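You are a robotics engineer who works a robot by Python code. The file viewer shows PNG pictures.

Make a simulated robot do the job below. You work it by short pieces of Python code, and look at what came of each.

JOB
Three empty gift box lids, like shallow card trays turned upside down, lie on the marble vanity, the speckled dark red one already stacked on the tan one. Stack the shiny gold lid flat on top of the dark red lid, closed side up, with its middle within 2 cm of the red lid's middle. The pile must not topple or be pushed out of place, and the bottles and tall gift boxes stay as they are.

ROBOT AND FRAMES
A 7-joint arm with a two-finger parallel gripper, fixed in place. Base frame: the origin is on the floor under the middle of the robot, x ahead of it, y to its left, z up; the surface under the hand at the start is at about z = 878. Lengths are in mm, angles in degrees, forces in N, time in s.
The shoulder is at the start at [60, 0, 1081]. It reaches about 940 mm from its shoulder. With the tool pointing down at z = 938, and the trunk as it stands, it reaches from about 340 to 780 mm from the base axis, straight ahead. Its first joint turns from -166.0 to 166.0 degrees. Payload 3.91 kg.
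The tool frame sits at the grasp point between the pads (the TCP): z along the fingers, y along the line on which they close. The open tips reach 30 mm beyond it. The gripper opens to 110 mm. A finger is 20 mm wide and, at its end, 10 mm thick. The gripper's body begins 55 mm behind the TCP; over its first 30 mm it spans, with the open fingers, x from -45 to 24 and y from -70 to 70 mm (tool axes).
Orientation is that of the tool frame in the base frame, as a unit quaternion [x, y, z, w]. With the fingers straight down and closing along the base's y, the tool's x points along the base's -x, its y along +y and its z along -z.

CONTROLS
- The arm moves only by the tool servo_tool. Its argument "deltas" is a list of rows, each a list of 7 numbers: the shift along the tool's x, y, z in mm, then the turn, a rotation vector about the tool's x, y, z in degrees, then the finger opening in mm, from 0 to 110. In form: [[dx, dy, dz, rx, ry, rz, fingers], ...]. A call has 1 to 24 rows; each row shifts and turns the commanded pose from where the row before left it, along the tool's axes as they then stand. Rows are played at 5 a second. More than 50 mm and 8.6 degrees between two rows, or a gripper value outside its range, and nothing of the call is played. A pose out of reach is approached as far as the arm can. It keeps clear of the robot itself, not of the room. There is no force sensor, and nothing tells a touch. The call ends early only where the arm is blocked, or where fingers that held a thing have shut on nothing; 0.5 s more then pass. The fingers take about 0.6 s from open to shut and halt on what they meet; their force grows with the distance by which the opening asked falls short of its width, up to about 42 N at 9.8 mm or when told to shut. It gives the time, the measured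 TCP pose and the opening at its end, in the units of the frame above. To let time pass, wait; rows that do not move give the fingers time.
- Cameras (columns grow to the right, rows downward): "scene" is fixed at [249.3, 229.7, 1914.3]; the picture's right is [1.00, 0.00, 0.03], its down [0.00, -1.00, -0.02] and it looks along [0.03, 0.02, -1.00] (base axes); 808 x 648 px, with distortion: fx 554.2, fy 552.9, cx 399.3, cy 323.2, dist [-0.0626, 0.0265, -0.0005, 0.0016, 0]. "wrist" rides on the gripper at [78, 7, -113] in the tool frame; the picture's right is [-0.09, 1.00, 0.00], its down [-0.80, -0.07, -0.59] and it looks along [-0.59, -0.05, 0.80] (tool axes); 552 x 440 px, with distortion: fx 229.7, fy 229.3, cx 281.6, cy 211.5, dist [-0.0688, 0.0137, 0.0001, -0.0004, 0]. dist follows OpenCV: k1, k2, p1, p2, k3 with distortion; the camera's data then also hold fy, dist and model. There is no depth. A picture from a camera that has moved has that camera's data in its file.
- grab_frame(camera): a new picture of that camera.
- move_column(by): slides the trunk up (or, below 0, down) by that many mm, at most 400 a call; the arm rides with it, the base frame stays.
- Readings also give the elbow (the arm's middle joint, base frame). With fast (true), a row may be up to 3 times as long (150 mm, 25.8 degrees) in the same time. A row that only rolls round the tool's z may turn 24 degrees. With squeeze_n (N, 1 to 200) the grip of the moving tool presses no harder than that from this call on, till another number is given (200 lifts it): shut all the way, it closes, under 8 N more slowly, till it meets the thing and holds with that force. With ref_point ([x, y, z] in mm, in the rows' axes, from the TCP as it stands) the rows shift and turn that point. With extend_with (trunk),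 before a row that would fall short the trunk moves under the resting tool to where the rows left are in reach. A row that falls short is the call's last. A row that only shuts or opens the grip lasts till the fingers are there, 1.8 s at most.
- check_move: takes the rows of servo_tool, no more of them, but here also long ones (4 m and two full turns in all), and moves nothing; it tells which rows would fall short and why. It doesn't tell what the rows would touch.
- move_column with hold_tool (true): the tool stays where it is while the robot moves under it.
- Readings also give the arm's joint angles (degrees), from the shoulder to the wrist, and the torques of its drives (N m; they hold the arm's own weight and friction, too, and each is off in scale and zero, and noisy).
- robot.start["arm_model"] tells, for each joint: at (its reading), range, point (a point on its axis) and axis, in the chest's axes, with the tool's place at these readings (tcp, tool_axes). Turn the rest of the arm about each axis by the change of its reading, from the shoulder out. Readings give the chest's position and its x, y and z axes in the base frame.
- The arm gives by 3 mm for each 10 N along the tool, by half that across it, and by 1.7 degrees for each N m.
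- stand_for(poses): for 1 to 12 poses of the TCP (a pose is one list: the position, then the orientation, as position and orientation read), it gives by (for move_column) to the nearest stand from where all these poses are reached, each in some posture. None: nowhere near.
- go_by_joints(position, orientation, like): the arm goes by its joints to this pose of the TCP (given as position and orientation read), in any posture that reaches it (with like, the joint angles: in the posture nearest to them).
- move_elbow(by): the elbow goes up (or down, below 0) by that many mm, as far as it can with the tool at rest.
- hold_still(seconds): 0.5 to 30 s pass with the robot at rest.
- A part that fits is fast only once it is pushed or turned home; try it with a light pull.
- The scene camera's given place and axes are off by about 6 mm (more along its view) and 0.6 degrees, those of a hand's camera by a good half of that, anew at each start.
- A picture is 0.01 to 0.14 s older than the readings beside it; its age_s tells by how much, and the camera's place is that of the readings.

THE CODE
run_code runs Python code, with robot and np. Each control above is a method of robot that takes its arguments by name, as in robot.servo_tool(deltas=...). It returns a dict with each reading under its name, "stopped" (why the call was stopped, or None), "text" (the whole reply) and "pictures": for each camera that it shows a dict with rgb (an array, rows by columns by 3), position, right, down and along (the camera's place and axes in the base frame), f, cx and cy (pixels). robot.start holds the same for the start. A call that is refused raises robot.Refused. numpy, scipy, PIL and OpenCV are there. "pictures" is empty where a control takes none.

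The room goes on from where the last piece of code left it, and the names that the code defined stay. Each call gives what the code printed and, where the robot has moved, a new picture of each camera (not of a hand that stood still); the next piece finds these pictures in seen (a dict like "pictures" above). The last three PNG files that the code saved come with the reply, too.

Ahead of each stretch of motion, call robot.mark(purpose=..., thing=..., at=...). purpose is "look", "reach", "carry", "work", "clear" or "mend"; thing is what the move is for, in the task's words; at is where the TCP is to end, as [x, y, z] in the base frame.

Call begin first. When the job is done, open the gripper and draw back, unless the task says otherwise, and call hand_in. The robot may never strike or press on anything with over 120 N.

Request:
begin()

```text
The code runs in /workdir/runs/start0.
clock: 0.0
position: [366.3, 359.8, 1140.0]
orientation: [0.0, 1.0, -0.001, 0.0]
finger_gap: 110.0
joint angles: [-49.5, 14.7, 0.1, 96.9, 0.0, 68.4, 49.6]
joint torques: [-0.46, -22.02, -0.8, -5.13, -0.01, 0.01, -0.12]
elbow: [145.9, 100.3, 1439.3]
trunk travel left (down, up): [-526.0, 84.0]
chest position: [-0.3, 0.8, 1080.6]
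chest axes: [[1.0, 0.0, 0.0], [0.0, 1.0, -0.0002], [0.0, 0.0002, 1.0]]
at 0 s; pictures: scene, wrist
```

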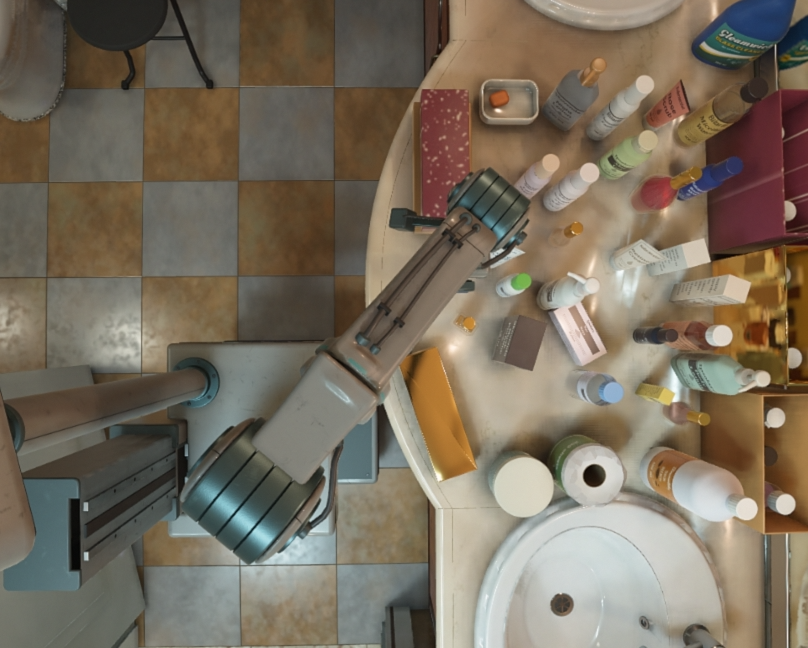

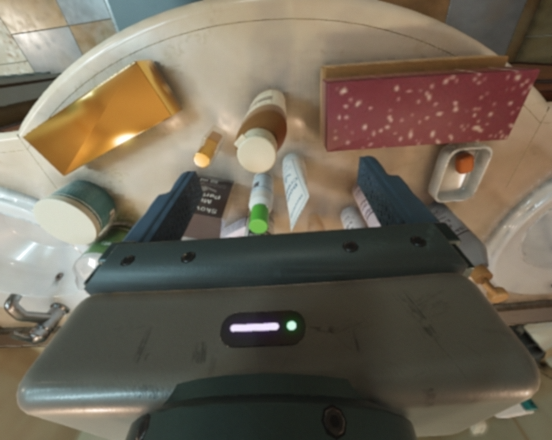

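```python
import cv2
from PIL import Image
s=robot.start
print({k:v for k,v in s.items() if k not in('pictures',)})
for k,p in s['pictures'].items():
    print(k,{a:b for a,b in p.items() if a!='rgb'})
def crop(p,box,sc,name):
    im=Image.fromarray(p['rgb'] if isinstance(p,dict) else p).crop(box)
    im=im.resize((im.width*sc,im.height*sc),Image.BICUBIC); im.save(name)
S0=s['pictures']['scene'];W0=s['pictures']['wrist']
crop(S0,(370,320,570,520),5,'a.png')
crop(S0,(380,70,580,300),5,'b.png')
crop(W0,(0,0,552,260),3,'c.png')
```

```text
{'stopped': None, 'text': 'clock: 0.0\nposition: [366.3, 359.8, 1140.0]\norientation: [0.0, 1.0, -0.001, 0.0]\nfinger_gap: 110.0\njoint angles: [-49.5, 14.7, 0.1, 96.9, 0.0, 68.4, 49.6]\njoint torques: [-0.46, -22.02, -0.8, -5.13, -0.01, 0.01, -0.12]\nelbow: [145.9, 100.3, 1439.3]\ntrunk travel left (down, up): [-526.0, 84.0]\nchest position: [-0.3, 0.8, 1080.6]\nchest axes: [[1.0, 0.0, 0.0], [0.0, 1.0, -0.0002], [0.0, 0.0002, 1.0]]', 'clock': 0.0, 'position': [366.3, 359.8, 1140.0], 'orientation': [0.0, 1.0, -0.001, 0.0], 'finger_gap': 110.0, 'joint angles': [-49.5, 14.7, 0.1, 96.9, 0.0, 68.4, 49.6], 'joint torques': [-0.46, -22.02, -0.8, -5.13, -0.01, 0.01, -0.12], 'elbow': [145.9, 100.3, 1439.3], 'trunk travel left (down, up)': [-526.0, 84.0], 'chest position': [-0.3, 0.8, 1080.6], 'chest axes': [[1.0, 0.0, 0.0], [0.0, 1.0, -0.0002], [0.0, 0.0002, 1.0]], 'arm_model': {'at': [-49.52, 14.66, 0.09, 96.89, -0.03, 68.45, 49.61], 'range': [[-164.0, 164.0], [-84.0, 118.0], [-147.0, 147.0], [2.0, 147.0], [-164.0, 164.0], [-115.0, 115.0], [-172.0, 172.0]], 'point': [[60.0, -0.2, -159.9], [60.0, -0.2, 0.1], [78.7, 21.7, 110.4], [146.1, 100.7, 358.1], [222.6, 190.7, 352.2], [366.0, 359.3, 264.8], [366.0, 359.3, 194.8]], 'axis': [[0.0, 0.0002, -1.0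], [-0.7606, 0.6492, 0.0001], [0.1643, 0.1924, 0.9675], [-0.7616, 0.648, 0.0005], [0.6026, 0.7085, -0.3672], [-0.7617, 0.6479, 0.0], [0.0001, 0.0001, -1.0]], 'slides': [False, False, False, False, False, False, False], 'tcp': [366.1, 359.3, 59.8], 'tool_axes': [[-1.0, -0.0001, -0.0001], [-0.0001, 1.0, 0.0001], [0.0001, 0.0001, -1.0]]}}
scene {'position': array([ 249.3,  229.7, 1914.3]), 'right': array([0.9994, 0.    , 0.0334]), 'down': array([ 7.000e-04, -9.998e-01, -2.010e-02]), 'along': array([ 0.0334,  0.0201, -0.9992]), 'f': 554.2, 'cx': 399.3, 'cy': 323.2, 'fy': 552.9, 'dist': array([-0.0626,  0.0265, -0.0005,  0.0016,  0.    ]), 'model': 'radial', 'age_s': 0.082}
wrist {'position': array([ 287.5,  367.5, 1252.2]), 'right': array([ 8.90e-02,  9.96e-01, -2.00e-04]), 'down': array([ 0.8011, -0.0714,  0.5943]), 'along': array([ 0.5918, -0.053 , -0.8043]), 'f': 229.7, 'cx': 281.6, 'cy': 211.5, 'fy': 229.3, 'dist': array([-0.0688,  0.0137,  0.0001, -0.0004,  0.    ]), 'model': 'radial', 'age_s': 0.034}
at 0 s; pictures: a.png, b.png, c.png
```

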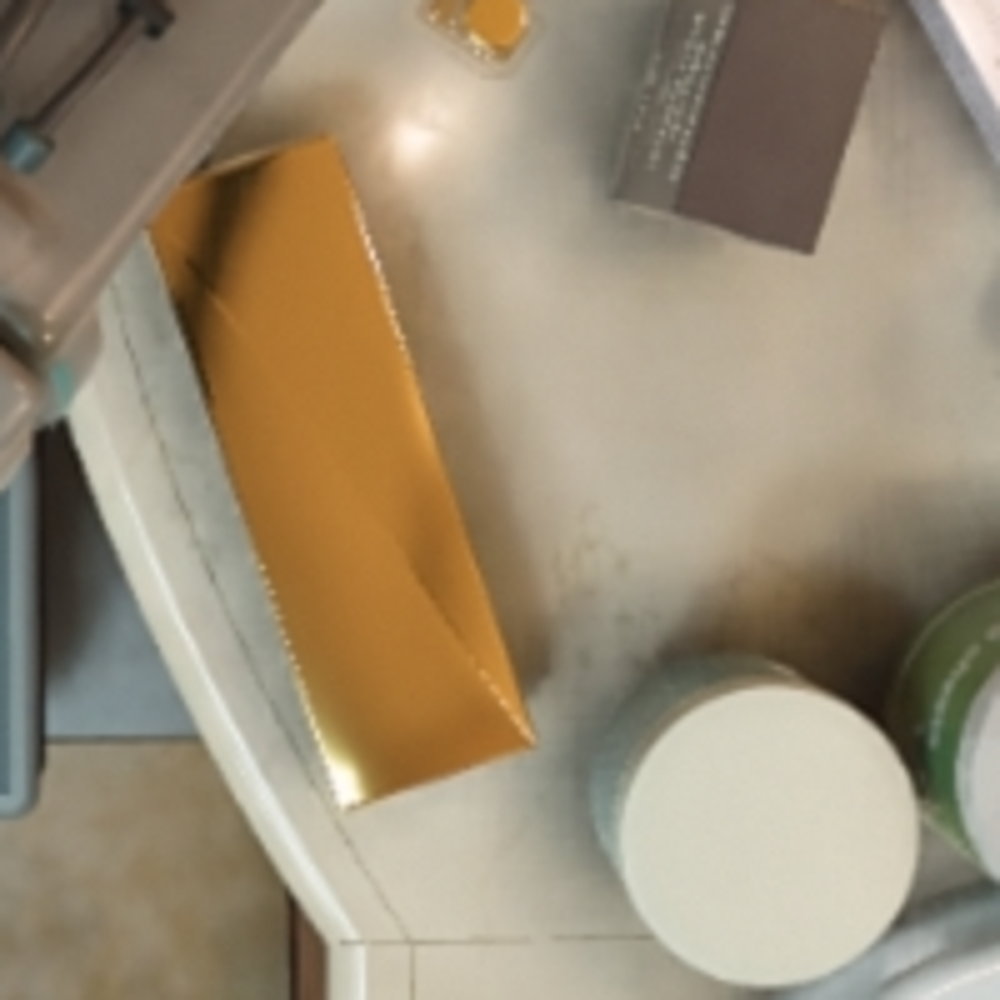

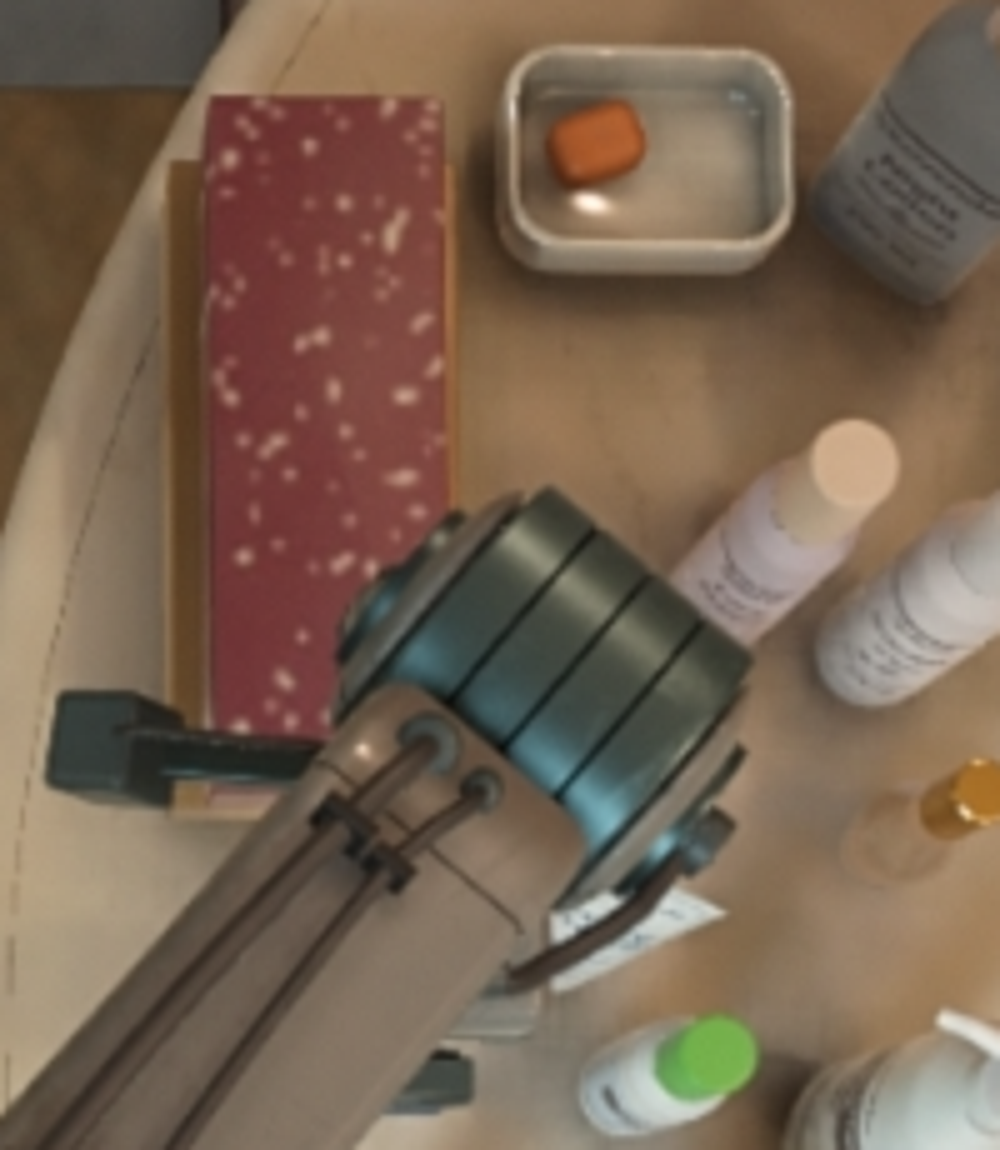

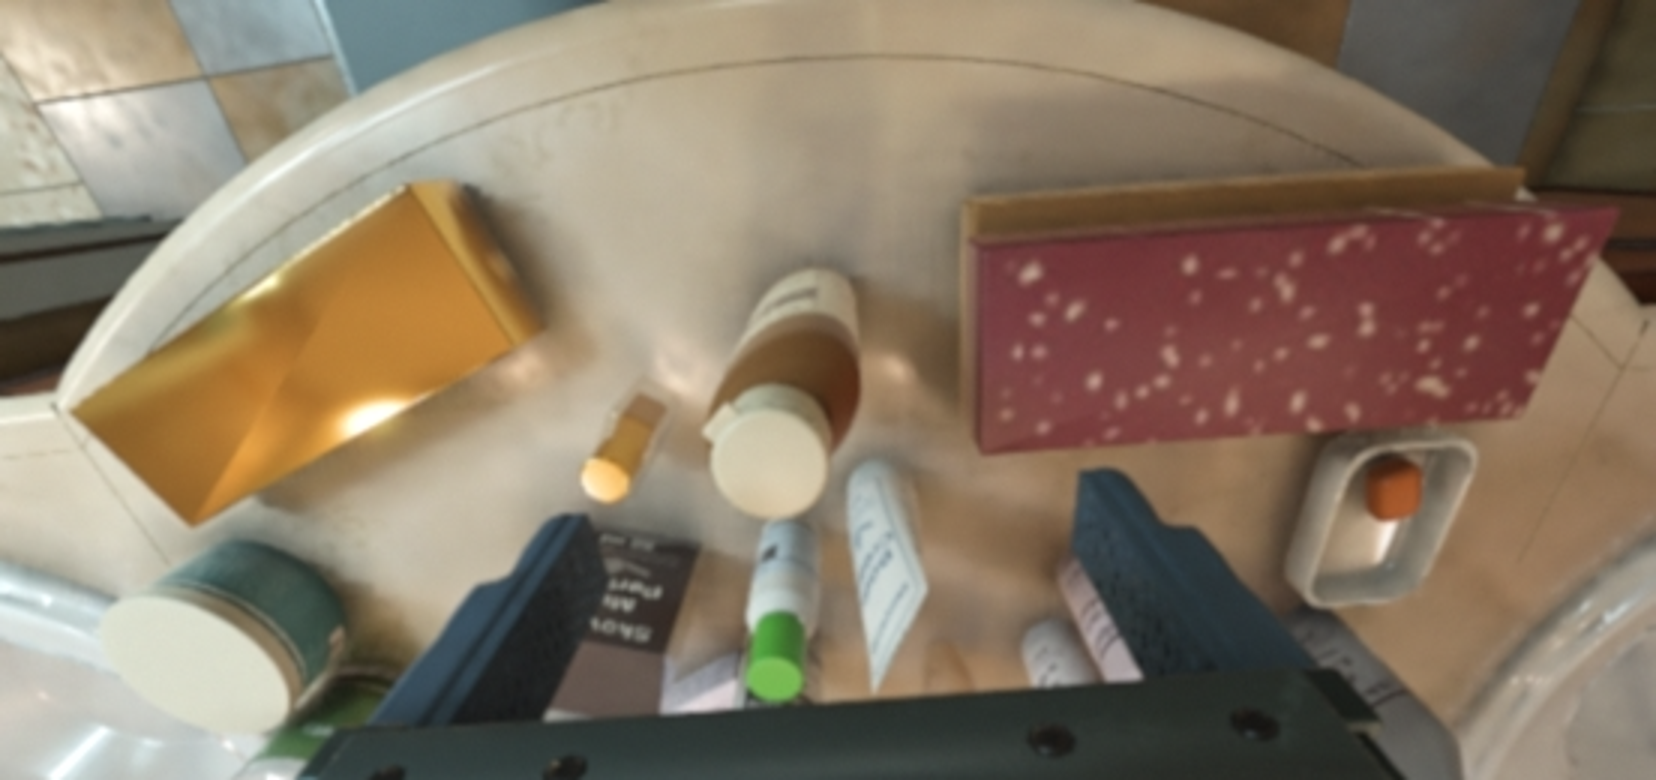

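```python
def K(p): return np.array([[p['f'],0,p['cx']],[0,p.get('fy',p['f']),p['cy']],[0,0,1.]])
def Rm(p): return np.array([p['right'],p['down'],p['along']]).T
def ray(p,uv):
    n=cv2.undistortPointsIter(np.array([[uv]],float),K(p),np.array(p['dist'],float),None,None,(3,100,1e-9))[0,0]
    d=Rm(p)@np.array([n[0],n[1],1.]); return np.array(p['position'],float),d/np.linalg.norm(d)
def onz(p,uv,z):
    o,d=ray(p,uv); return o+d*(z-o[2])/d[2]
def proj(p,X):
    X=np.atleast_2d(np.array(X,float)); c=(X-np.array(p['position']))@np.linalg.inv(Rm(p)).T
    return cv2.projectPoints(c,np.zeros(3),np.zeros(3),K(p),np.array(p['dist'],float))[0][:,0]
def tri(obs):
    A=np.zeros((3,3));b=np.zeros(3)
    rs=[ray(p,uv) for p,uv in obs]
    for o,d in rs:
        M=np.eye(3)-np.outer(d,d);A+=M;b+=M@o
    X=np.linalg.solve(A,b)
    return X.round(1),[round(float(np.linalg.norm(np.cross(X-o,d))),1) for o,d in rs]
def u(x,y,x0,y0,sc): return ((x+.5)/sc+x0-.5,(y+.5)/sc+y0-.5)
A=lambda x,y:u(x,y,370,320,5);B=lambda x,y:u(x,y,380,70,5);C=lambda x,y:u(x,y,0,0,3)
print('gold far-right',tri([(S0,A(537,744)),(W0,C(193,526))]))
print('gold near-right',tri([(S0,A(342,810)),(W0,C(72,412))]))
print('gold far-left',tri([(S0,A(332,138)),(W0,C(512,346))]))
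print('red near-left',tri([(S0,B(209,97)),(W0,C(1620,208))]))
print('red far-left',tri([(S0,B(442,98)),(W0,C(1524,418))]))
print('tan near-left',tri([(S0,B(168,161)),(W0,C(1524,168))]))
print('tan near-right',tri([(S0,B(172,812)),(W0,C(970,201))]))
print('green cap',tri([(S0,B(718,1056)),(W0,C(775,678))]))
print('small gold cap',tri([(S0,(469,323.5)),(W0,C(605,480))]))
print('soap',tri([(S0,B(597,140)),(W0,C(1396,490))]))
crop(W0,(10,40,200,190),7,'a.png')
crop(W0,(305,40,552,170),6,'b.png')
```

```text
gold far-right (array([422.1, -12.5, 921.7]), [0.3, 0.3])
gold near-right (array([352.8, -35.4, 921.8]), [0.9, 0.9])
gold far-left (array([349.1, 206.7, 922.8]), [0.8, 0.8])
red near-left (array([322.6, 660.8, 961.4]), [2.9, 2.9])
red far-left (array([403.5, 659.1, 965.7]), [2.5, 2.5])
tan near-left (array([311. , 658.9, 911.7]), [2.8, 2.8])
tan near-right (array([312.7, 421.8, 885.9]), [1.7, 1.7])
green cap (array([ 483.1,  317.9, 1014.6]), [0.1, 0.1])
small gold cap (array([401.7, 248.7, 965.7]), [0.8, 0.8])
soap (array([474.8, 677.8, 889.3]), [2.9, 2.9])
at 0 s; pictures: a.png, b.png
```

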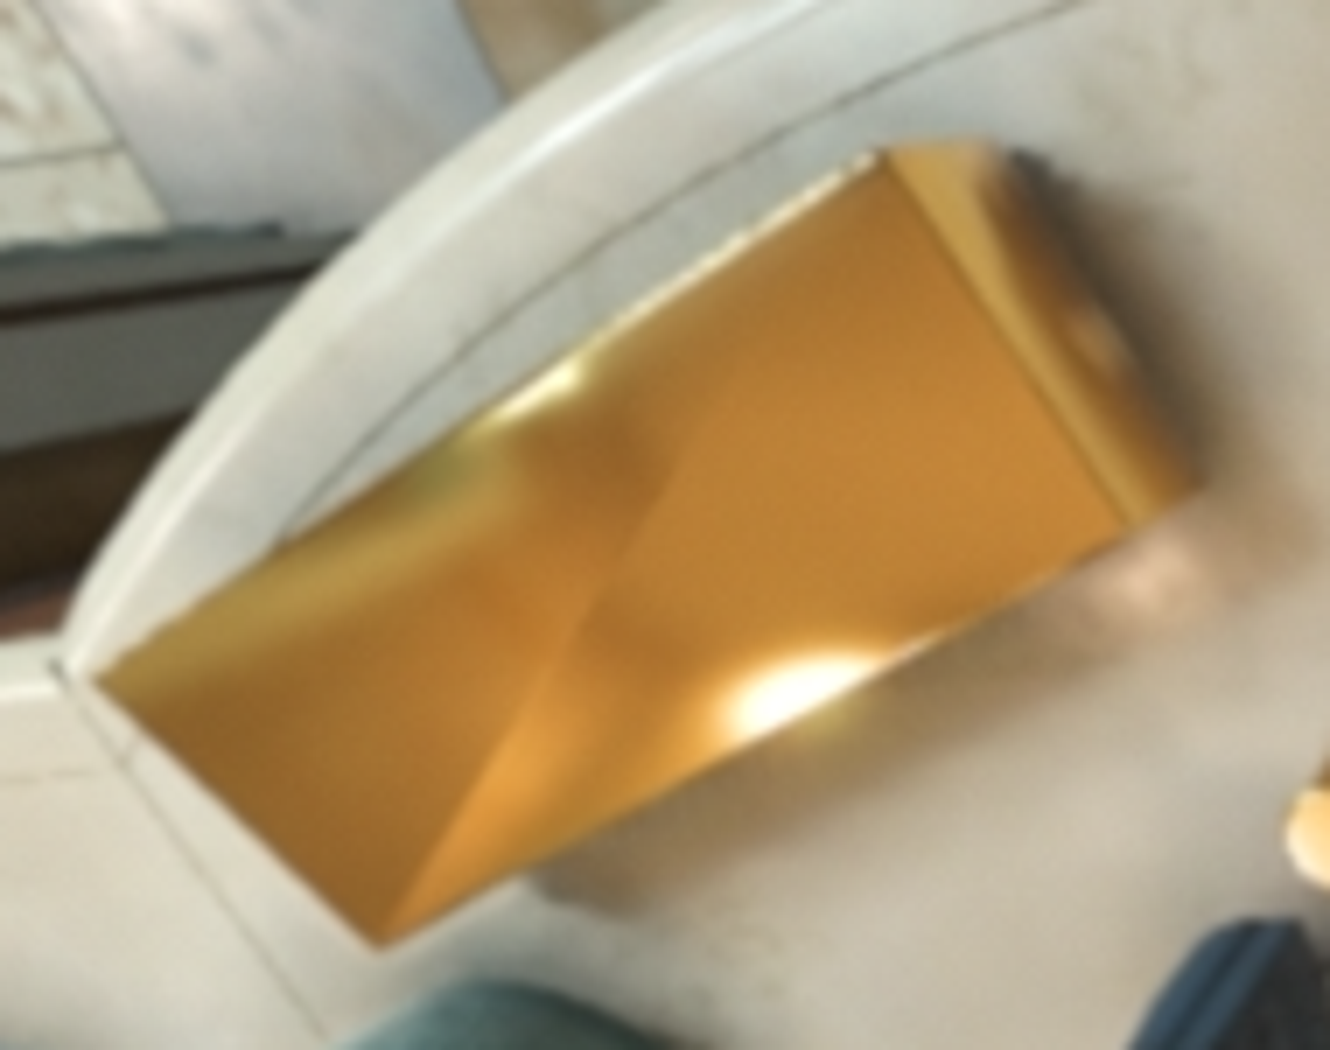

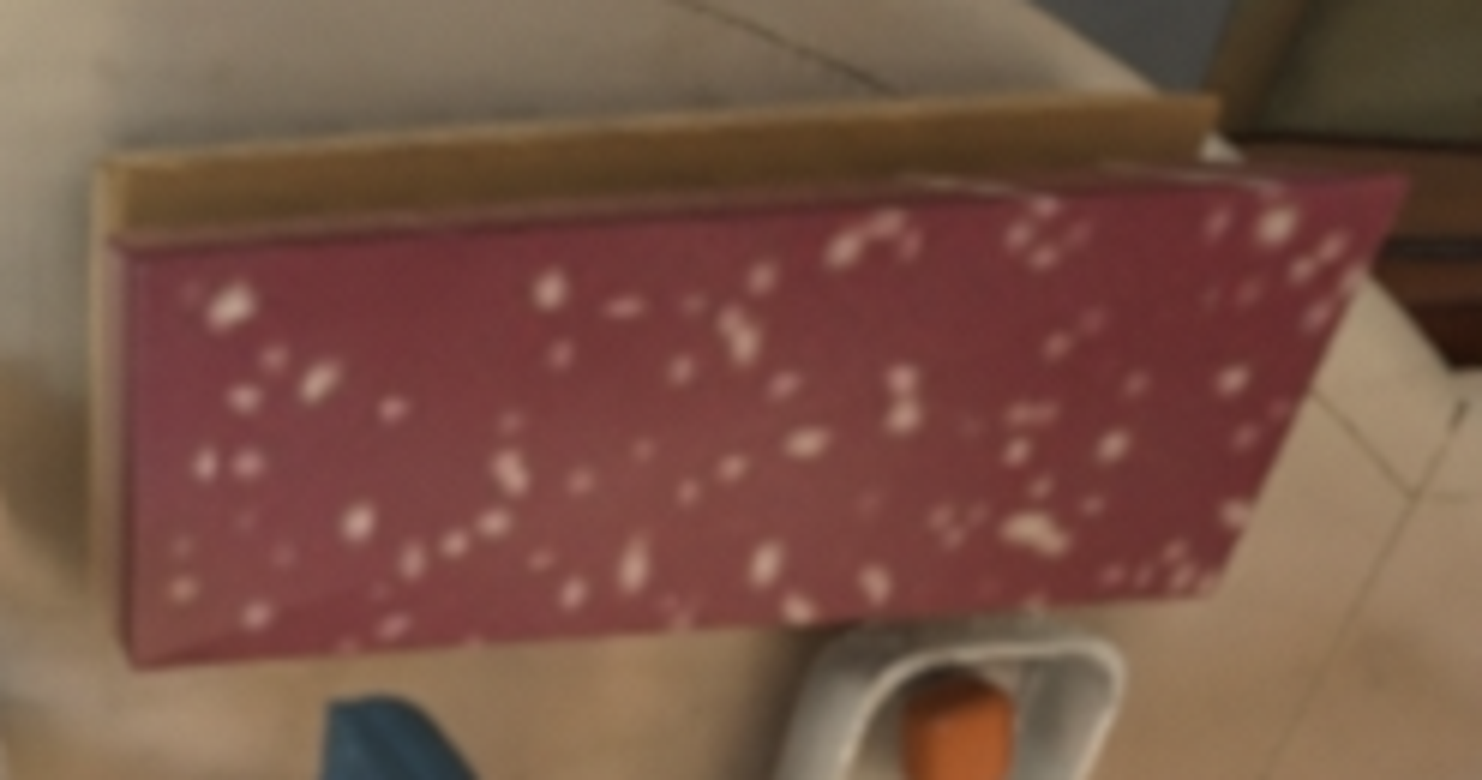

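```python
from scipy.spatial.transform import Rotation as Ro, Slerp
from scipy.interpolate import PchipInterpolator
D=lambda x,y:u(x,y,10,40,7);E=lambda x,y:u(x,y,305,40,6)
for n,uv in dict(nl=D(884,150),fl=D(1136,530),fr=D(381,953),nr=D(88,681)).items(): print('gold',n,onz(W0,uv,922).round(1))
print('gold bottom',onz(W0,D(1000,141),878).round(1),onz(W0,D(1206,485),878).round(1))
for n,uv in dict(nr=E(130,252),fr=E(135,668),fl=E(1208,595),nl=E(1412,175)).items(): print('red',n,onz(W0,uv,963).round(1))
print('bottle base',onz(W0,C(815,308),878).round(1))
for z in (1020,1040,1060,1080,1100): print(z,onz(W0,C(768,462),z).round(1))
print('jar',tri([(S0,A(770,842)),(W0,C(197,662))]))
print('seam',tri([(S0,A(411,941)),(W0,D(125,768))]))
def Rdown(yaw):  # yaw: heading of tool y in base
    a=np.radians(yaw); y=np.array([np.cos(a),np.sin(a),0]); z=np.array([0,0,-1.])
    return Ro.from_matrix(np.array([np.cross(y,z),y,z]).T)
def rows_from(p0,R0,poses,grips):
    rows=[];p=np.array(p0,float);R=R0
    for (q,Q),g in zip(poses,grips):
        d=R.inv().apply(np.array(q)-p); r=np.degrees((R.inv()*Q).as_rotvec())
        rows.append([float(v) for v in (*d,*r,g)]);p=np.array(q,float);R=Q
    return rows
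def ease(n,ramp=0.25):
    t=(np.arange(n)+.5)/n; v=np.minimum(1,np.minimum(t,1-t)/ramp); return np.cumsum(v)/v.sum()
def path(pts,ss):
    pts=np.array(pts,float);L=np.r_[0,np.cumsum(np.linalg.norm(np.diff(pts,axis=0),axis=1))]
    f=PchipInterpolator(L,pts); tt=np.linspace(0,L[-1],1000);P=f(tt)
    S=np.r_[0,np.cumsum(np.linalg.norm(np.diff(P,axis=0),axis=1))]
    return f(np.interp(ss*S[-1],S,tt))
p0=np.array(s['position']);R0=Ro.from_quat(s['orientation'])
gc=np.array([351,85.7]);gyaw=18.4
ss=ease(13)
P=path([p0,[361,260,1132],[353,125,1075],[351,85.7,1000]],ss)
sl=Slerp([0,1],Ro.concatenate([R0,Rdown(gyaw)]))
rows=rows_from(p0,R0,[(P[i],sl(min(1,ss[i]))) for i in range(len(ss))],[110]*len(ss))
print(P.round());print(np.round(rows,1))
print(robot.check_move(deltas=rows+[[0,0,82,0,0,0,110]])['text'])
print(robot.check_move(deltas=rows+rows_from(P[-1],Rdown(gyaw),[([351,86,918],Rdown(gyaw)),([351,86,1130],Rdown(gyaw)),([363,540,1130],Rdown(0)),([363,540,1000],Rdown(0))],[110]*4))['text'])
```

```text
gold nl [281.5 185.6 922. ]
gold fl [350.6 208.4 922. ]
gold fr [422.9 -13.  922. ]
gold nr [353.1 -37.5 922. ]
gold bottom [282.1 185.8 878. ] [351.4 206.4 878. ]
red nr [323.8 414.6 963. ]
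red fr [406.6 417.  963. ]
red fl [406.2 658.1 963. ]
red nl [325.  659.1 963. ]
bottle base [356.2 345.7 878. ]
1020 [ 379.6  331.5 1020. ]
1040 [ 371.6  334.6 1040. ]
1060 [ 363.7  337.7 1060. ]
1080 [ 355.8  340.8 1080. ]
1100 [ 347.8  343.9 1100. ]
jar (array([499.4, -42.9, 946.2]), [1.6, 1.6])
seam (array([382.7, -96.4, 880. ]), [0.5, 0.5])
[[ 366.  355. 1140.]
 [ 365.  339. 1140.]
 [ 364.  312. 1138.]
 [ 362.  278. 1134.]
 [ 360.  245. 1129.]
 [ 358.  212. 1121.]
 [ 356.  180. 1109.]
 [ 354.  149. 1093.]
 [ 353.  122. 1072.]
 [ 352.  103. 1044.]
 [ 351.   92. 1020.]
 [ 351.   87. 1005.]
 [ 351.   86. 1000.]]
[[  0.3  -5.3   0.   -0.    0.    1.1 110. ]
 [  0.5 -15.8   0.4  -0.    0.    3.4 110. ]
 [ -0.7 -26.3   1.7  -0.    0.    5.6 110. ]
 [ -4.2 -33.8   3.6  -0.    0.    7.3 110. ]
 [ -8.4 -32.8   5.   -0.    0.    7.3 110. ]
 [-12.1 -30.8   8.7  -0.    0.    7.3 110. ]
 [-15.4 -28.1  12.1  -0.    0.    7.3 110. ]
 [-17.9 -24.6  15.8  -0.    0.    7.3 110. ]
 [-18.7 -19.6  20.8  -0.    0.    7.3 110. ]
 [-15.1 -12.2  28.1  -0.    0.    7.3 110. ]
 [ -9.1  -5.5  24.1  -0.    0.    5.6 110. ]
 [ -4.5  -2.2  15.   -0.    0.    3.4 110. ]
 [ -1.4  -0.5   5.1  -0.    0.    1.1 110. ]]
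every row is in reach
every row is in reach
at 0 s; pictures: scene, wrist
```

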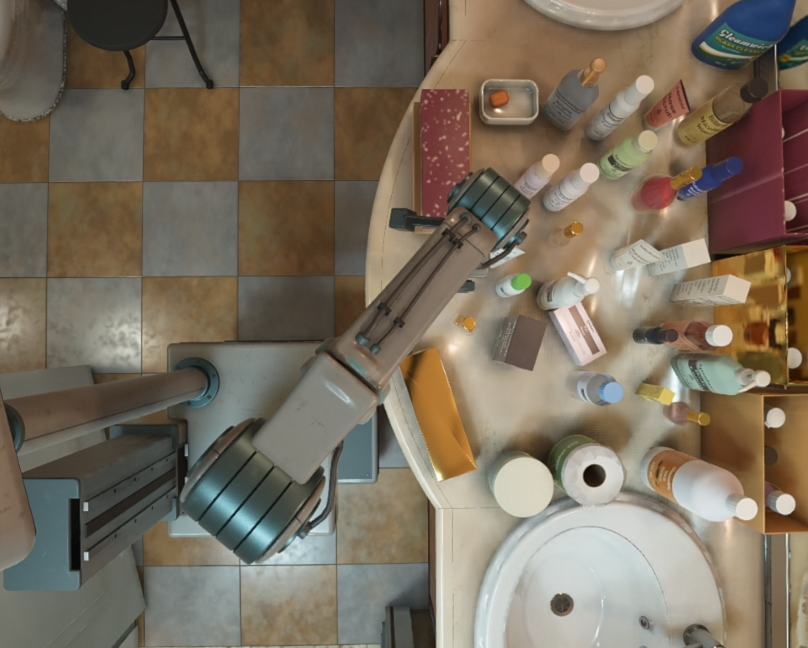

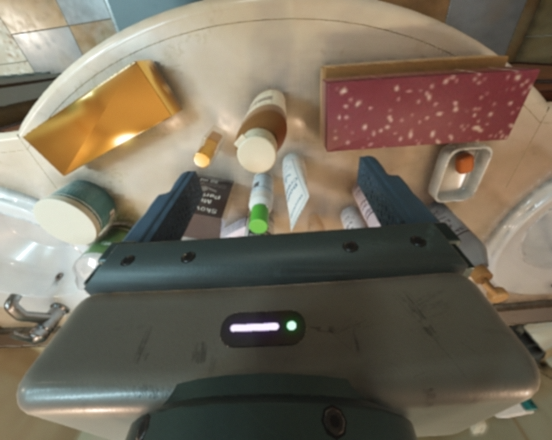

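```python
ss=ease(14)
P=path([p0,[361,250,1146],[353,120,1090],[351.5,85.8,1000]],ss)
rows=rows_from(p0,R0,[(P[i],sl(min(1,ss[i]))) for i in range(len(ss))],[110]*len(ss))
robot.mark(purpose='reach',thing='shiny gold lid',at=[351.5,85.8,1000])
r=robot.servo_tool(deltas=rows);print(r['text'])
```

```text
clock: 3.3
position: [349.6, 84.3, 998.9]
orientation: [0.585, 0.811, -0.001, -0.001]
finger_gap: 110.0
joint angles: [-30.7, 3.4, -14.9, 139.1, 1.6, 37.7, 86.1]
joint torques: [-1.16, -11.25, -0.87, -3.81, 0.14, -0.18, -0.17]
elbow: [115.1, 23.5, 1459.2]
joints allow a turn about the tool's z of: [90.0, -260.0]
trunk travel left (down, up): [-526.0, 84.0]
chest position: [-0.4, 0.7, 1080.6]
chest axes: [[1.0, 0.0, 0.0001], [0.0, 1.0, 0.0], [-0.0001, 0.0, 1.0]]
at 3 s; pictures: scene, wrist
```

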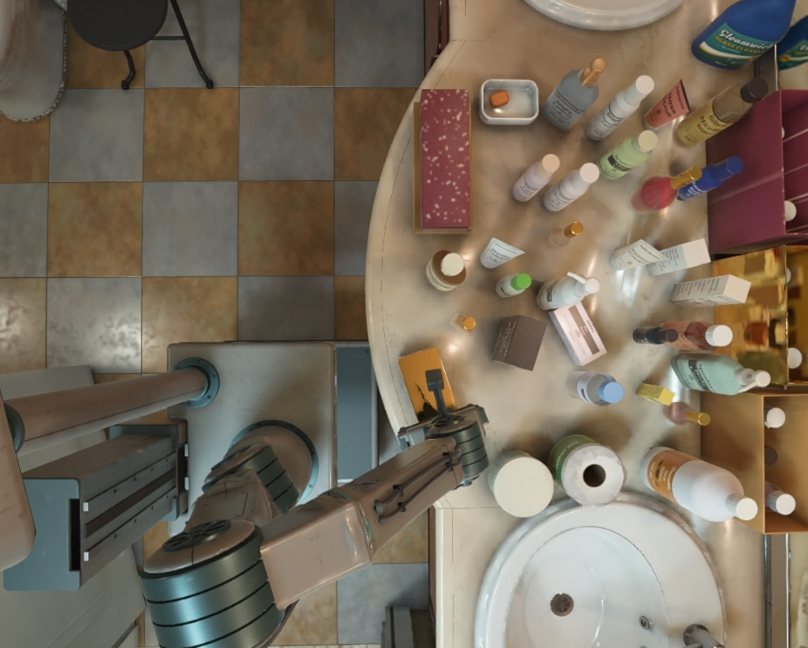

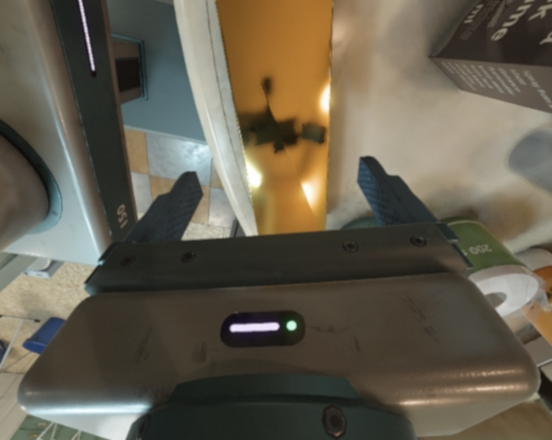

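```python
S1=seen['scene'];W1=seen['wrist'];r1=r
print({a:b for a,b in W1.items() if a!='rgb'})
def overlay(p,polys,box,sc,name):
    im=np.array(Image.fromarray(p['rgb']).crop(box).resize(((box[2]-box[0])*sc,(box[3]-box[1])*sc),Image.BICUBIC))
    for poly in polys:
        poly=np.array(poly,float)
        for i in range(len(poly)):
            q=proj(p,np.linspace(poly[i],poly[(i+1)%len(poly)],20))
            q=(q+.5-np.array(box[:2]))*sc-.5
            for a in q: cv2.circle(im,tuple(int(round(v)) for v in a),2,(0,255,255),-1)
    Image.fromarray(im).save(name)
G=[[281.5,185.6,922],[350.6,208.4,922],[422.9,-13,922],[353.1,-37.5,922]]
overlay(W1,[G],(150,0,420,250),4,'a.png')
crop(S1,(395,75,505,300),6,'b.png')
crop(S1,(385,335,475,425),8,'c.png')
```

```text
{'position': array([ 331.7,  161.5, 1110.7]), 'right': array([ 0.9728,  0.2315, -0.0028]), 'down': array([ 0.1879, -0.7826,  0.5935]), 'along': array([ 0.1353, -0.5778, -0.8049]), 'f': 229.7, 'cx': 281.6, 'cy': 211.5, 'fy': 229.3, 'dist': array([-0.0688,  0.0137,  0.0001, -0.0004,  0.    ]), 'model': 'radial', 'age_s': 0.032}
at 3 s; pictures: a.png, b.png, c.png
```

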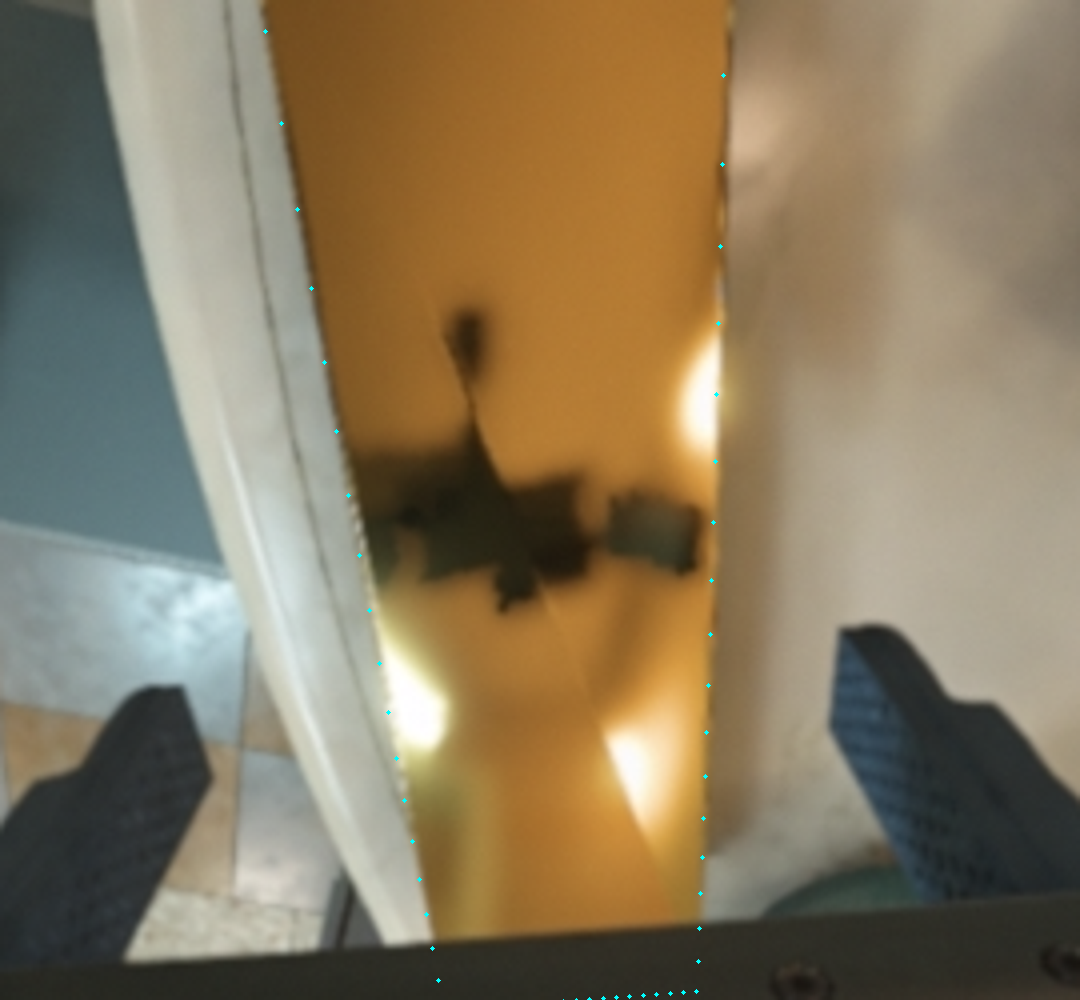

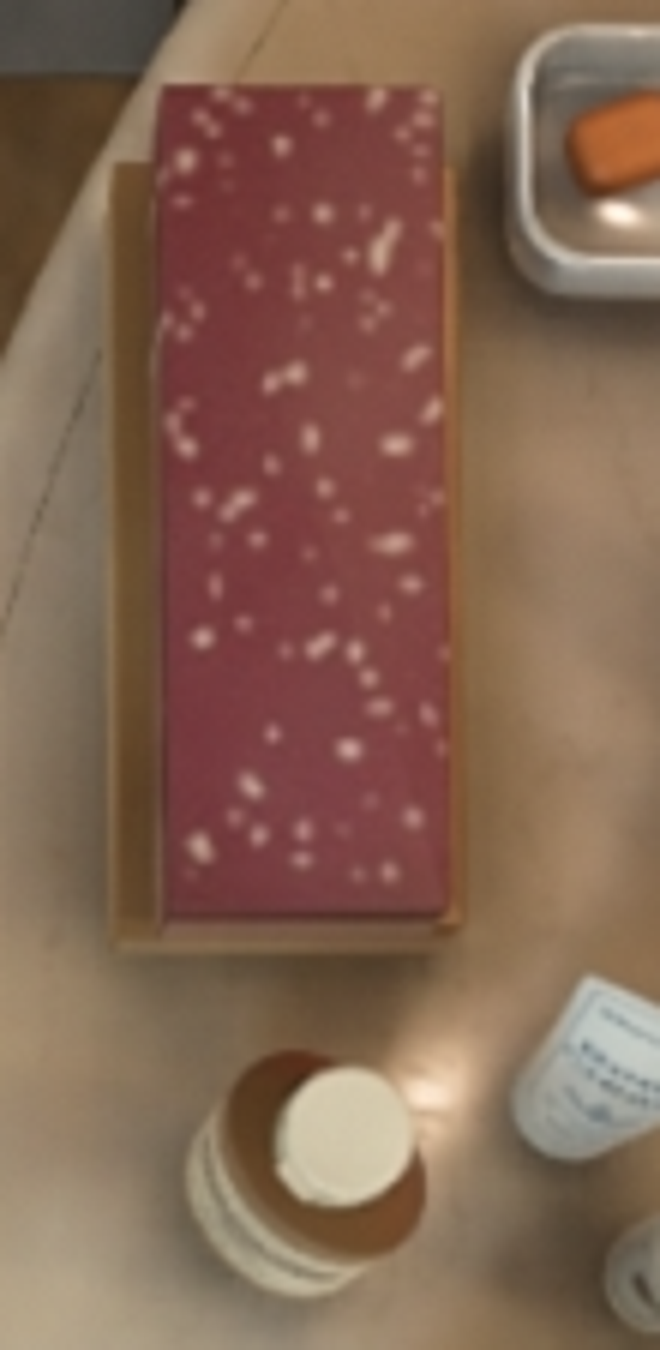

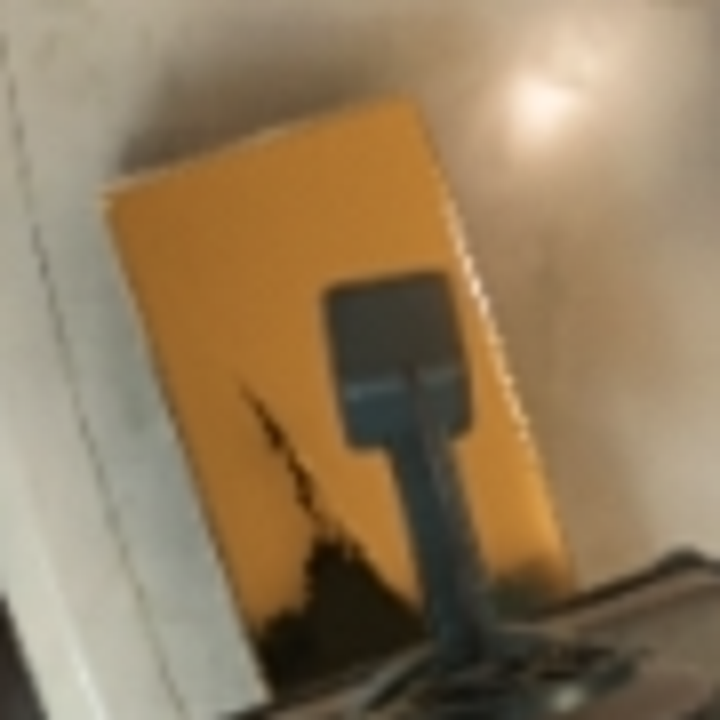

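```python
from scipy.optimize import least_squares
F=lambda x,y:u(x,y,395,75,6);H=lambda x,y:u(x,y,385,335,8);I=lambda x,y:u(x,y,150,0,4)
redm=[((165,913),(130,252)),((450,909),(135,668)),((441,87),(1208,595)),((161,86),(1412,175)),
((201,848),(231,306)),((251,785),(319,382)),((349,749),(358,523)),((203,637),(550,291)),((396,444),(766,564)),((392,543),(634,567)),((310,438),(806,443)),((282,146),(1232,380)),((186,160),(1276,225)),((323,213),(1113,445)),((413,818),(256,615)),((273,733),(392,408)),((321,645),(511,472))]
redm=[(F(*a),E(*b)) for a,b in redm]
for a,b in redm: print(tri([(S1,a),(W0,b)]))
print('bottle cap',tri([(S1,F(348,1132)),(W0,C(769,466))]))
goldm=[(H(104,192),D(884,150)),(H(414,94),D(1136,530)),(A(537,744),D(381,953)),(A(342,810),D(88,681))]
for a,b in goldm: print(tri([(S1,a),(W0,b)]))
edgeN=[I(262,0),I(312,290),I(360,540),I(405,790),I(434,935)]
edgeF=[I(734,10),I(725,250),I(716,580),I(704,915)]
Rt0=Ro.from_quat(s['orientation']);Rt1=Ro.from_quat(r1['orientation'])
def adj(p,x,Rt=None):
    q=dict(p);t=x[:3];w=np.radians(x[3:6])
    if Rt is not None: t=Rt.apply(t);w=Rt.apply(w)
    q['position']=np.array(p['position'])+t
    for k in('right','down','along'): q[k]=Ro.from_rotvec(w).apply(p[k])
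    return q
def rect(cx,cy,yaw,w,l,z):
    a=np.radians(yaw);e=np.array([np.cos(a),np.sin(a),0]);f=np.array([-np.sin(a),np.cos(a),0]);c=np.array([cx,cy,z])
    return np.array([c-e*w/2+f*l/2,c+e*w/2+f*l/2,c+e*w/2-f*l/2,c-e*w/2-f*l/2]) # nl, fl, fr, nr
def res(x):
    Sc=adj(S1,x[:6]);Wa=adj(W0,x[6:12],Rt0);Wb=adj(W1,x[6:12],Rt1)
    o=[x[:3]/np.array([4,4,7]),x[3:6]/.4,x[6:9]/2.2,x[9:12]/.22]
    g=rect(*x[12:18]);rd=rect(*x[18:24])[::-1]
    sp=np.c_[x[24:].reshape(-1,2),np.full(len(redm)-4,x[23])]
    X=np.r_[g,rd,sp];m=goldm+redm
    o+=[(proj(Sc,X)-[a for a,b in m]).ravel()/.4,(proj(Wa,X)-[b for a,b in m]).ravel()/.4]
    a=np.radians(x[14]);e=np.array([np.cos(a),np.sin(a)])
    o.append([((onz(Wb,q,x[17])[:2]-x[12:14])@e+x[15]/2)/.7 for q in edgeN])
    o.append([((onz(Wb,q,x[17])[:2]-x[12:14])@e-x[15]/2)/.7 for q in edgeF])
    return np.concatenate(o)
x0=np.r_[np.zeros(12),351.5,86,18.2,73,233,922,365,537,0.5,82,242,963,np.ravel([onz(W0,b,963)[:2] for a,b in redm[4:]])]
sol=least_squares(res,x0,diff_step=None);xs=sol.x;sd=np.sqrt(np.diag(np.linalg.inv(sol.jac.T@sol.jac)))
np.set_printoptions(suppress=True)
print(sol.cost,len(sol.fun));print(xs[:24].reshape(4,6).round(2));print(sd[:24].reshape(4,6).round(2))
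```

```text
(array([ 316.1,  404.6, 1022.8]), [0.3, 0.3])
(array([400.7, 414.8, 977.3]), [0.2, 0.2])
(array([404.6, 661.3, 961. ]), [2.8, 2.8])
(array([322.5, 661. , 961.3]), [2.8, 2.8])
(array([ 327.1,  424.4, 1008.3]), [0.8, 0.8])
(array([343.4, 445.9, 989.5]), [1.6, 1.6])
(array([372.2, 458.5, 980.7]), [1.6, 1.6])
(array([333.2, 494.5, 967.7]), [2.3, 2.3])
(array([389.2, 551.2, 968.2]), [2.5, 2.5])
(array([387. , 520.8, 971.7]), [2.3, 2.3])
(array([364.7, 553.6, 966.4]), [2.6, 2.6])
(array([357.7, 642.3, 962.9]), [2.8, 2.8])
(array([329.7, 638.9, 961. ]), [2.7, 2.7])
(array([369.4, 622. , 963.4]), [2.7, 2.7])
(array([389.9, 439.4, 980.5]), [1.0, 1.0])
(array([351.2, 463.6, 977.9]), [1.8, 1.8])
(array([365.9, 490.7, 972.8]), [1.9, 1.9])
bottle cap (array([ 359.6,  339.2, 1072. ]), [0.7, 0.7])
(array([280.4, 186.1, 922.7]), [1.1, 1.1])
(array([349.8, 208.3, 922. ]), [0.9, 0.9])
(array([422.4, -12.1, 922.8]), [0.2, 0.2])
(array([352.2, -34.8, 924.2]), [0.5, 0.5])
15.929933121926014 105
[[  1.82   0.72  -3.42  -0.03  -0.08  -0.3 ]
 [  0.09  -0.55  -0.34  -0.11  -0.04  -0.1 ]
 [352.52  86.96  18.03  73.35 232.26 922.93]
 [365.09 536.74  -0.    81.79 242.46 964.86]]
[[3.38 3.41 5.53 0.22 0.21 0.19]
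 [1.49 1.79 2.16 0.15 0.17 0.19]
 [1.52 3.24 0.21 0.82 2.07 3.71]
 [1.91 2.56 0.21 0.87 2.27 4.15]]
at 3 s; pictures: none, as the robot has not moved
```

```python
pc=np.array(r1['position']);Rc=Ro.from_quat(r1['orientation'])
goal=np.array([352.4,86.5,919]);Rg=Rdown(18.1)
ss=ease(7,.35)
sl=Slerp([0,1],Ro.concatenate([Rc,Rg]))
poses=[(np.r_[pc[:2]+(goal-pc)[:2]*min(1,t*2),pc[2]+(goal-pc)[2]*t],sl(min(1,t*2))) for t in ss]
rows=rows_from(pc,Rc,poses,[110,108,104,100,98,96,96])
robot.mark(purpose='reach',thing='shiny gold lid',at=goal.tolist())
r2=robot.servo_tool(deltas=rows);print(r2['text'])
W2=robot.grab_frame(camera='wrist')['pictures']['wrist']
crop(W2,(0,0,552,300),2,'a.png')
if r2['stopped'] is None and np.linalg.norm(np.array(r2['position'])-goal)<4:
    r3=robot.servo_tool(deltas=[[0,0,0,0,0,0,0]],squeeze_n=10);print(r3['text'])
```

```text
clock: 5.2
position: [354.1, 87.5, 919.5]
orientation: [0.588, 0.809, 0.002, 0.003]
finger_gap: 96.1
joint angles: [-27.7, 16.3, -12.0, 142.3, 8.9, 21.6, 79.9]
joint torques: [-0.15, -16.25, -0.78, -1.6, 0.12, -0.18, -0.2]
elbow: [189.1, 58.7, 1435.6]
joints allow a turn about the tool's z of: [150.0, -330.0]
trunk travel left (down, up): [-526.0, 84.0]
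chest position: [-0.4, 0.7, 1080.6]
chest axes: [[1.0, 0.0, 0.0001], [0.0, 1.0, -0.0001], [-0.0001, 0.0001, 1.0]]
clock: 7.0
position: [353.9, 87.6, 920.6]
orientation: [0.588, 0.809, 0.0, 0.0]
finger_gap: 74.6
joint angles: [-27.7, 16.3, -12.0, 142.1, 9.0, 22.2, 79.8]
joint torques: [-0.01, -16.04, -1.2, -2.67, 0.09, -0.02, -0.14]
elbow: [190.8, 59.7, 1433.8]
joints allow a turn about the tool's z of: [150.0, -330.0]
trunk travel left (down, up): [-526.0, 84.0]
chest position: [-0.3, 0.7, 1080.6]
chest axes: [[1.0, 0.0, 0.0], [0.0, 1.0, 0.0], [0.0, 0.0, 1.0]]
at 7 s; pictures: scene, wrist, a.png
```

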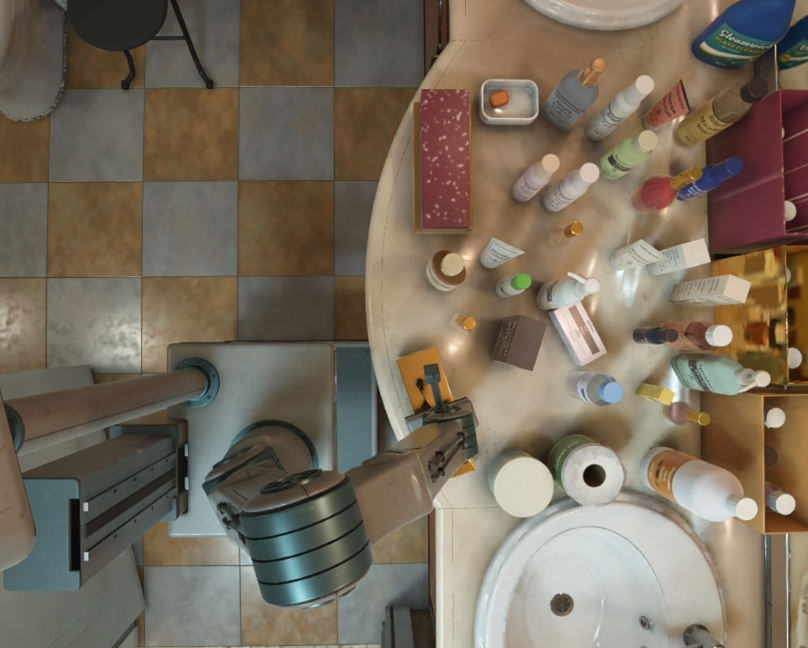

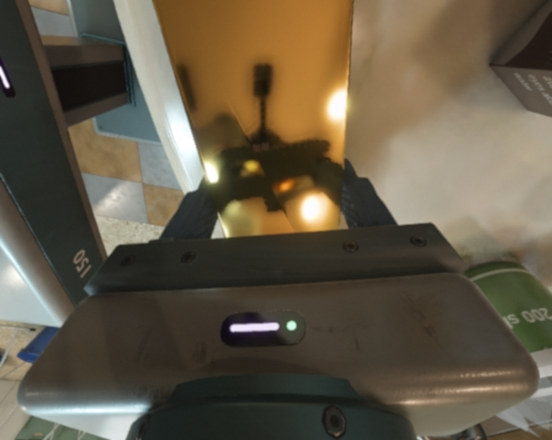

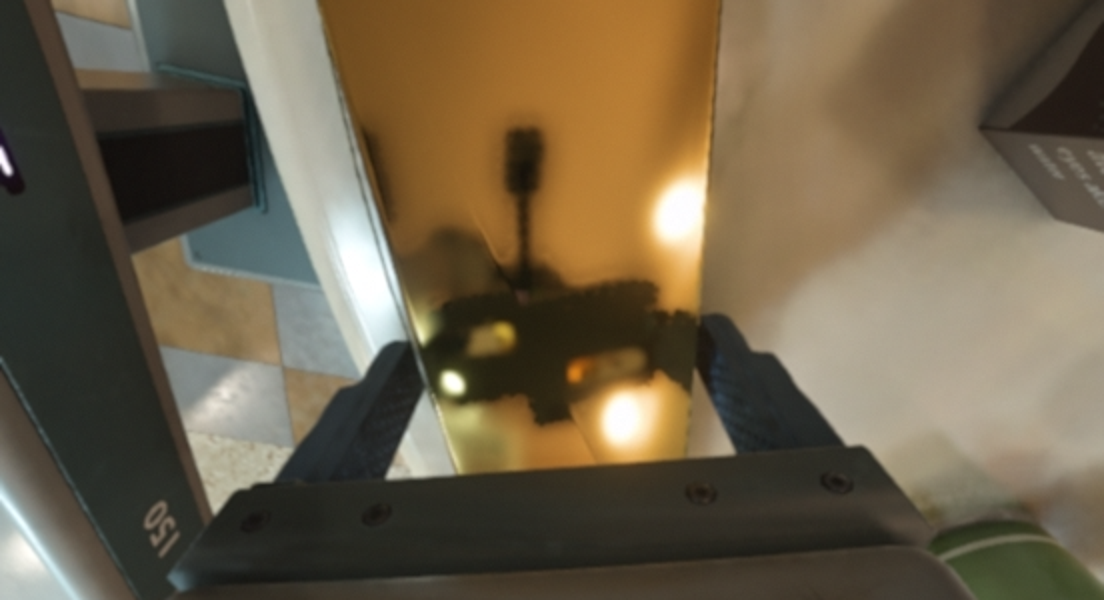

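```python
S3=seen['scene'];W3=seen['wrist']
G=rect(*xs[12:18])
overlay(adj(S3,xs[:6]),[G],(380,330,500,500),6,'a.png')
overlay(adj(W3,xs[6:12],Ro.from_quat(r3['orientation'])),[G],(120,0,420,260),4,'b.png')
pc=np.array(r3['position']);Rc=Ro.from_quat(r3['orientation'])
ss=ease(24,.22)
P=path([pc,[354,90,1030],[355,125,1120],[356,190,1153],[360,330,1160],[363,460,1153],[364.5,520,1115],[365,536,1065],[365,537,1035]],ss)
sl=Slerp([0,1],Ro.concatenate([Rc,Rdown(0)]))
w=np.clip((ss-.12)/.7,0,1);w=w*w*(3-2*w)
rows=rows_from(pc,Rc,[(P[i],sl(w[i])) for i in range(24)],[0]*24)
print(np.c_[P.round(),np.round(rows,1)])
print(robot.check_move(deltas=rows)['text'])
```

```text
[[ 354.    88.   924.     0.     0.    -3.6    0.     0.     0.     0. ]
 [ 354.    88.   935.     0.     0.   -10.7    0.     0.     0.     0. ]
 [ 354.    88.   953.     0.2    0.1  -17.9    0.     0.     0.     0. ]
 [ 354.    88.   978.     0.4    0.2  -25.     0.     0.     0.     0. ]
 [ 354.    89.  1010.     0.9    0.3  -32.2    0.     0.     0.     0. ]
 [ 354.    92.  1048.     2.8    1.   -37.6    0.     0.     0.4    0. ]
 [ 354.   103.  1084.    10.6    3.7  -36.     0.     0.     0.9    0. ]
 [ 355.   122.  1116.    17.7    5.8  -32.8    0.     0.     1.3    0. ]
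 [ 355.   151.  1140.    28.2    8.3  -23.4    0.     0.     1.6    0. ]
 [ 356.   187.  1153.    34.2    8.9  -12.8    0.     0.     1.9    0. ]
 [ 357.   224.  1156.    36.6    8.6   -3.5    0.     0.     2.     0. ]
 [ 358.   262.  1158.    36.9    7.6   -2.3    0.     0.     2.1    0. ]
 [ 359.   300.  1160.    37.2    6.3   -1.3    0.     0.     2.     0. ]
 [ 360.   338.  1160.    37.5    4.9   -0.3    0.     0.     1.8    0. ]
 [ 361.   375.  1159.    37.6    3.5    0.8    0.     0.     1.6    0. ]
 [ 362.   413.  1157.    37.7    2.4    1.9    0.     0.     1.3    0. ]
 [ 363.   451.  1154.    37.6    1.6    3.2    0.     0.     0.8    0. ]
 [ 364.   487.  1144.    36.     1.1   10.4    0.     0.     0.3    0. ]
 [ 364.   516.  1120.    29.4    0.7   23.4    0.     0.     0.     0. ]
 [ 365.   531.  1092.    14.4    0.4   28.6    0.     0.     0.     0. ]
 [ 365.   536.  1067.     5.3    0.2   24.4    0.     0.     0.     0. ]
 [ 365.   537.  1049.     0.9    0.    17.9    0.     0.     0.     0. ]
 [ 365.   537.  1039.     0.2    0.    10.7    0.     0.     0.     0. ]
 [ 365.   537.  1035.     0.     0.     3.6    0.     0.     0.     0. ]]
every row is in reach
at 7 s; pictures: scene, wrist, a.png, b.png
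```

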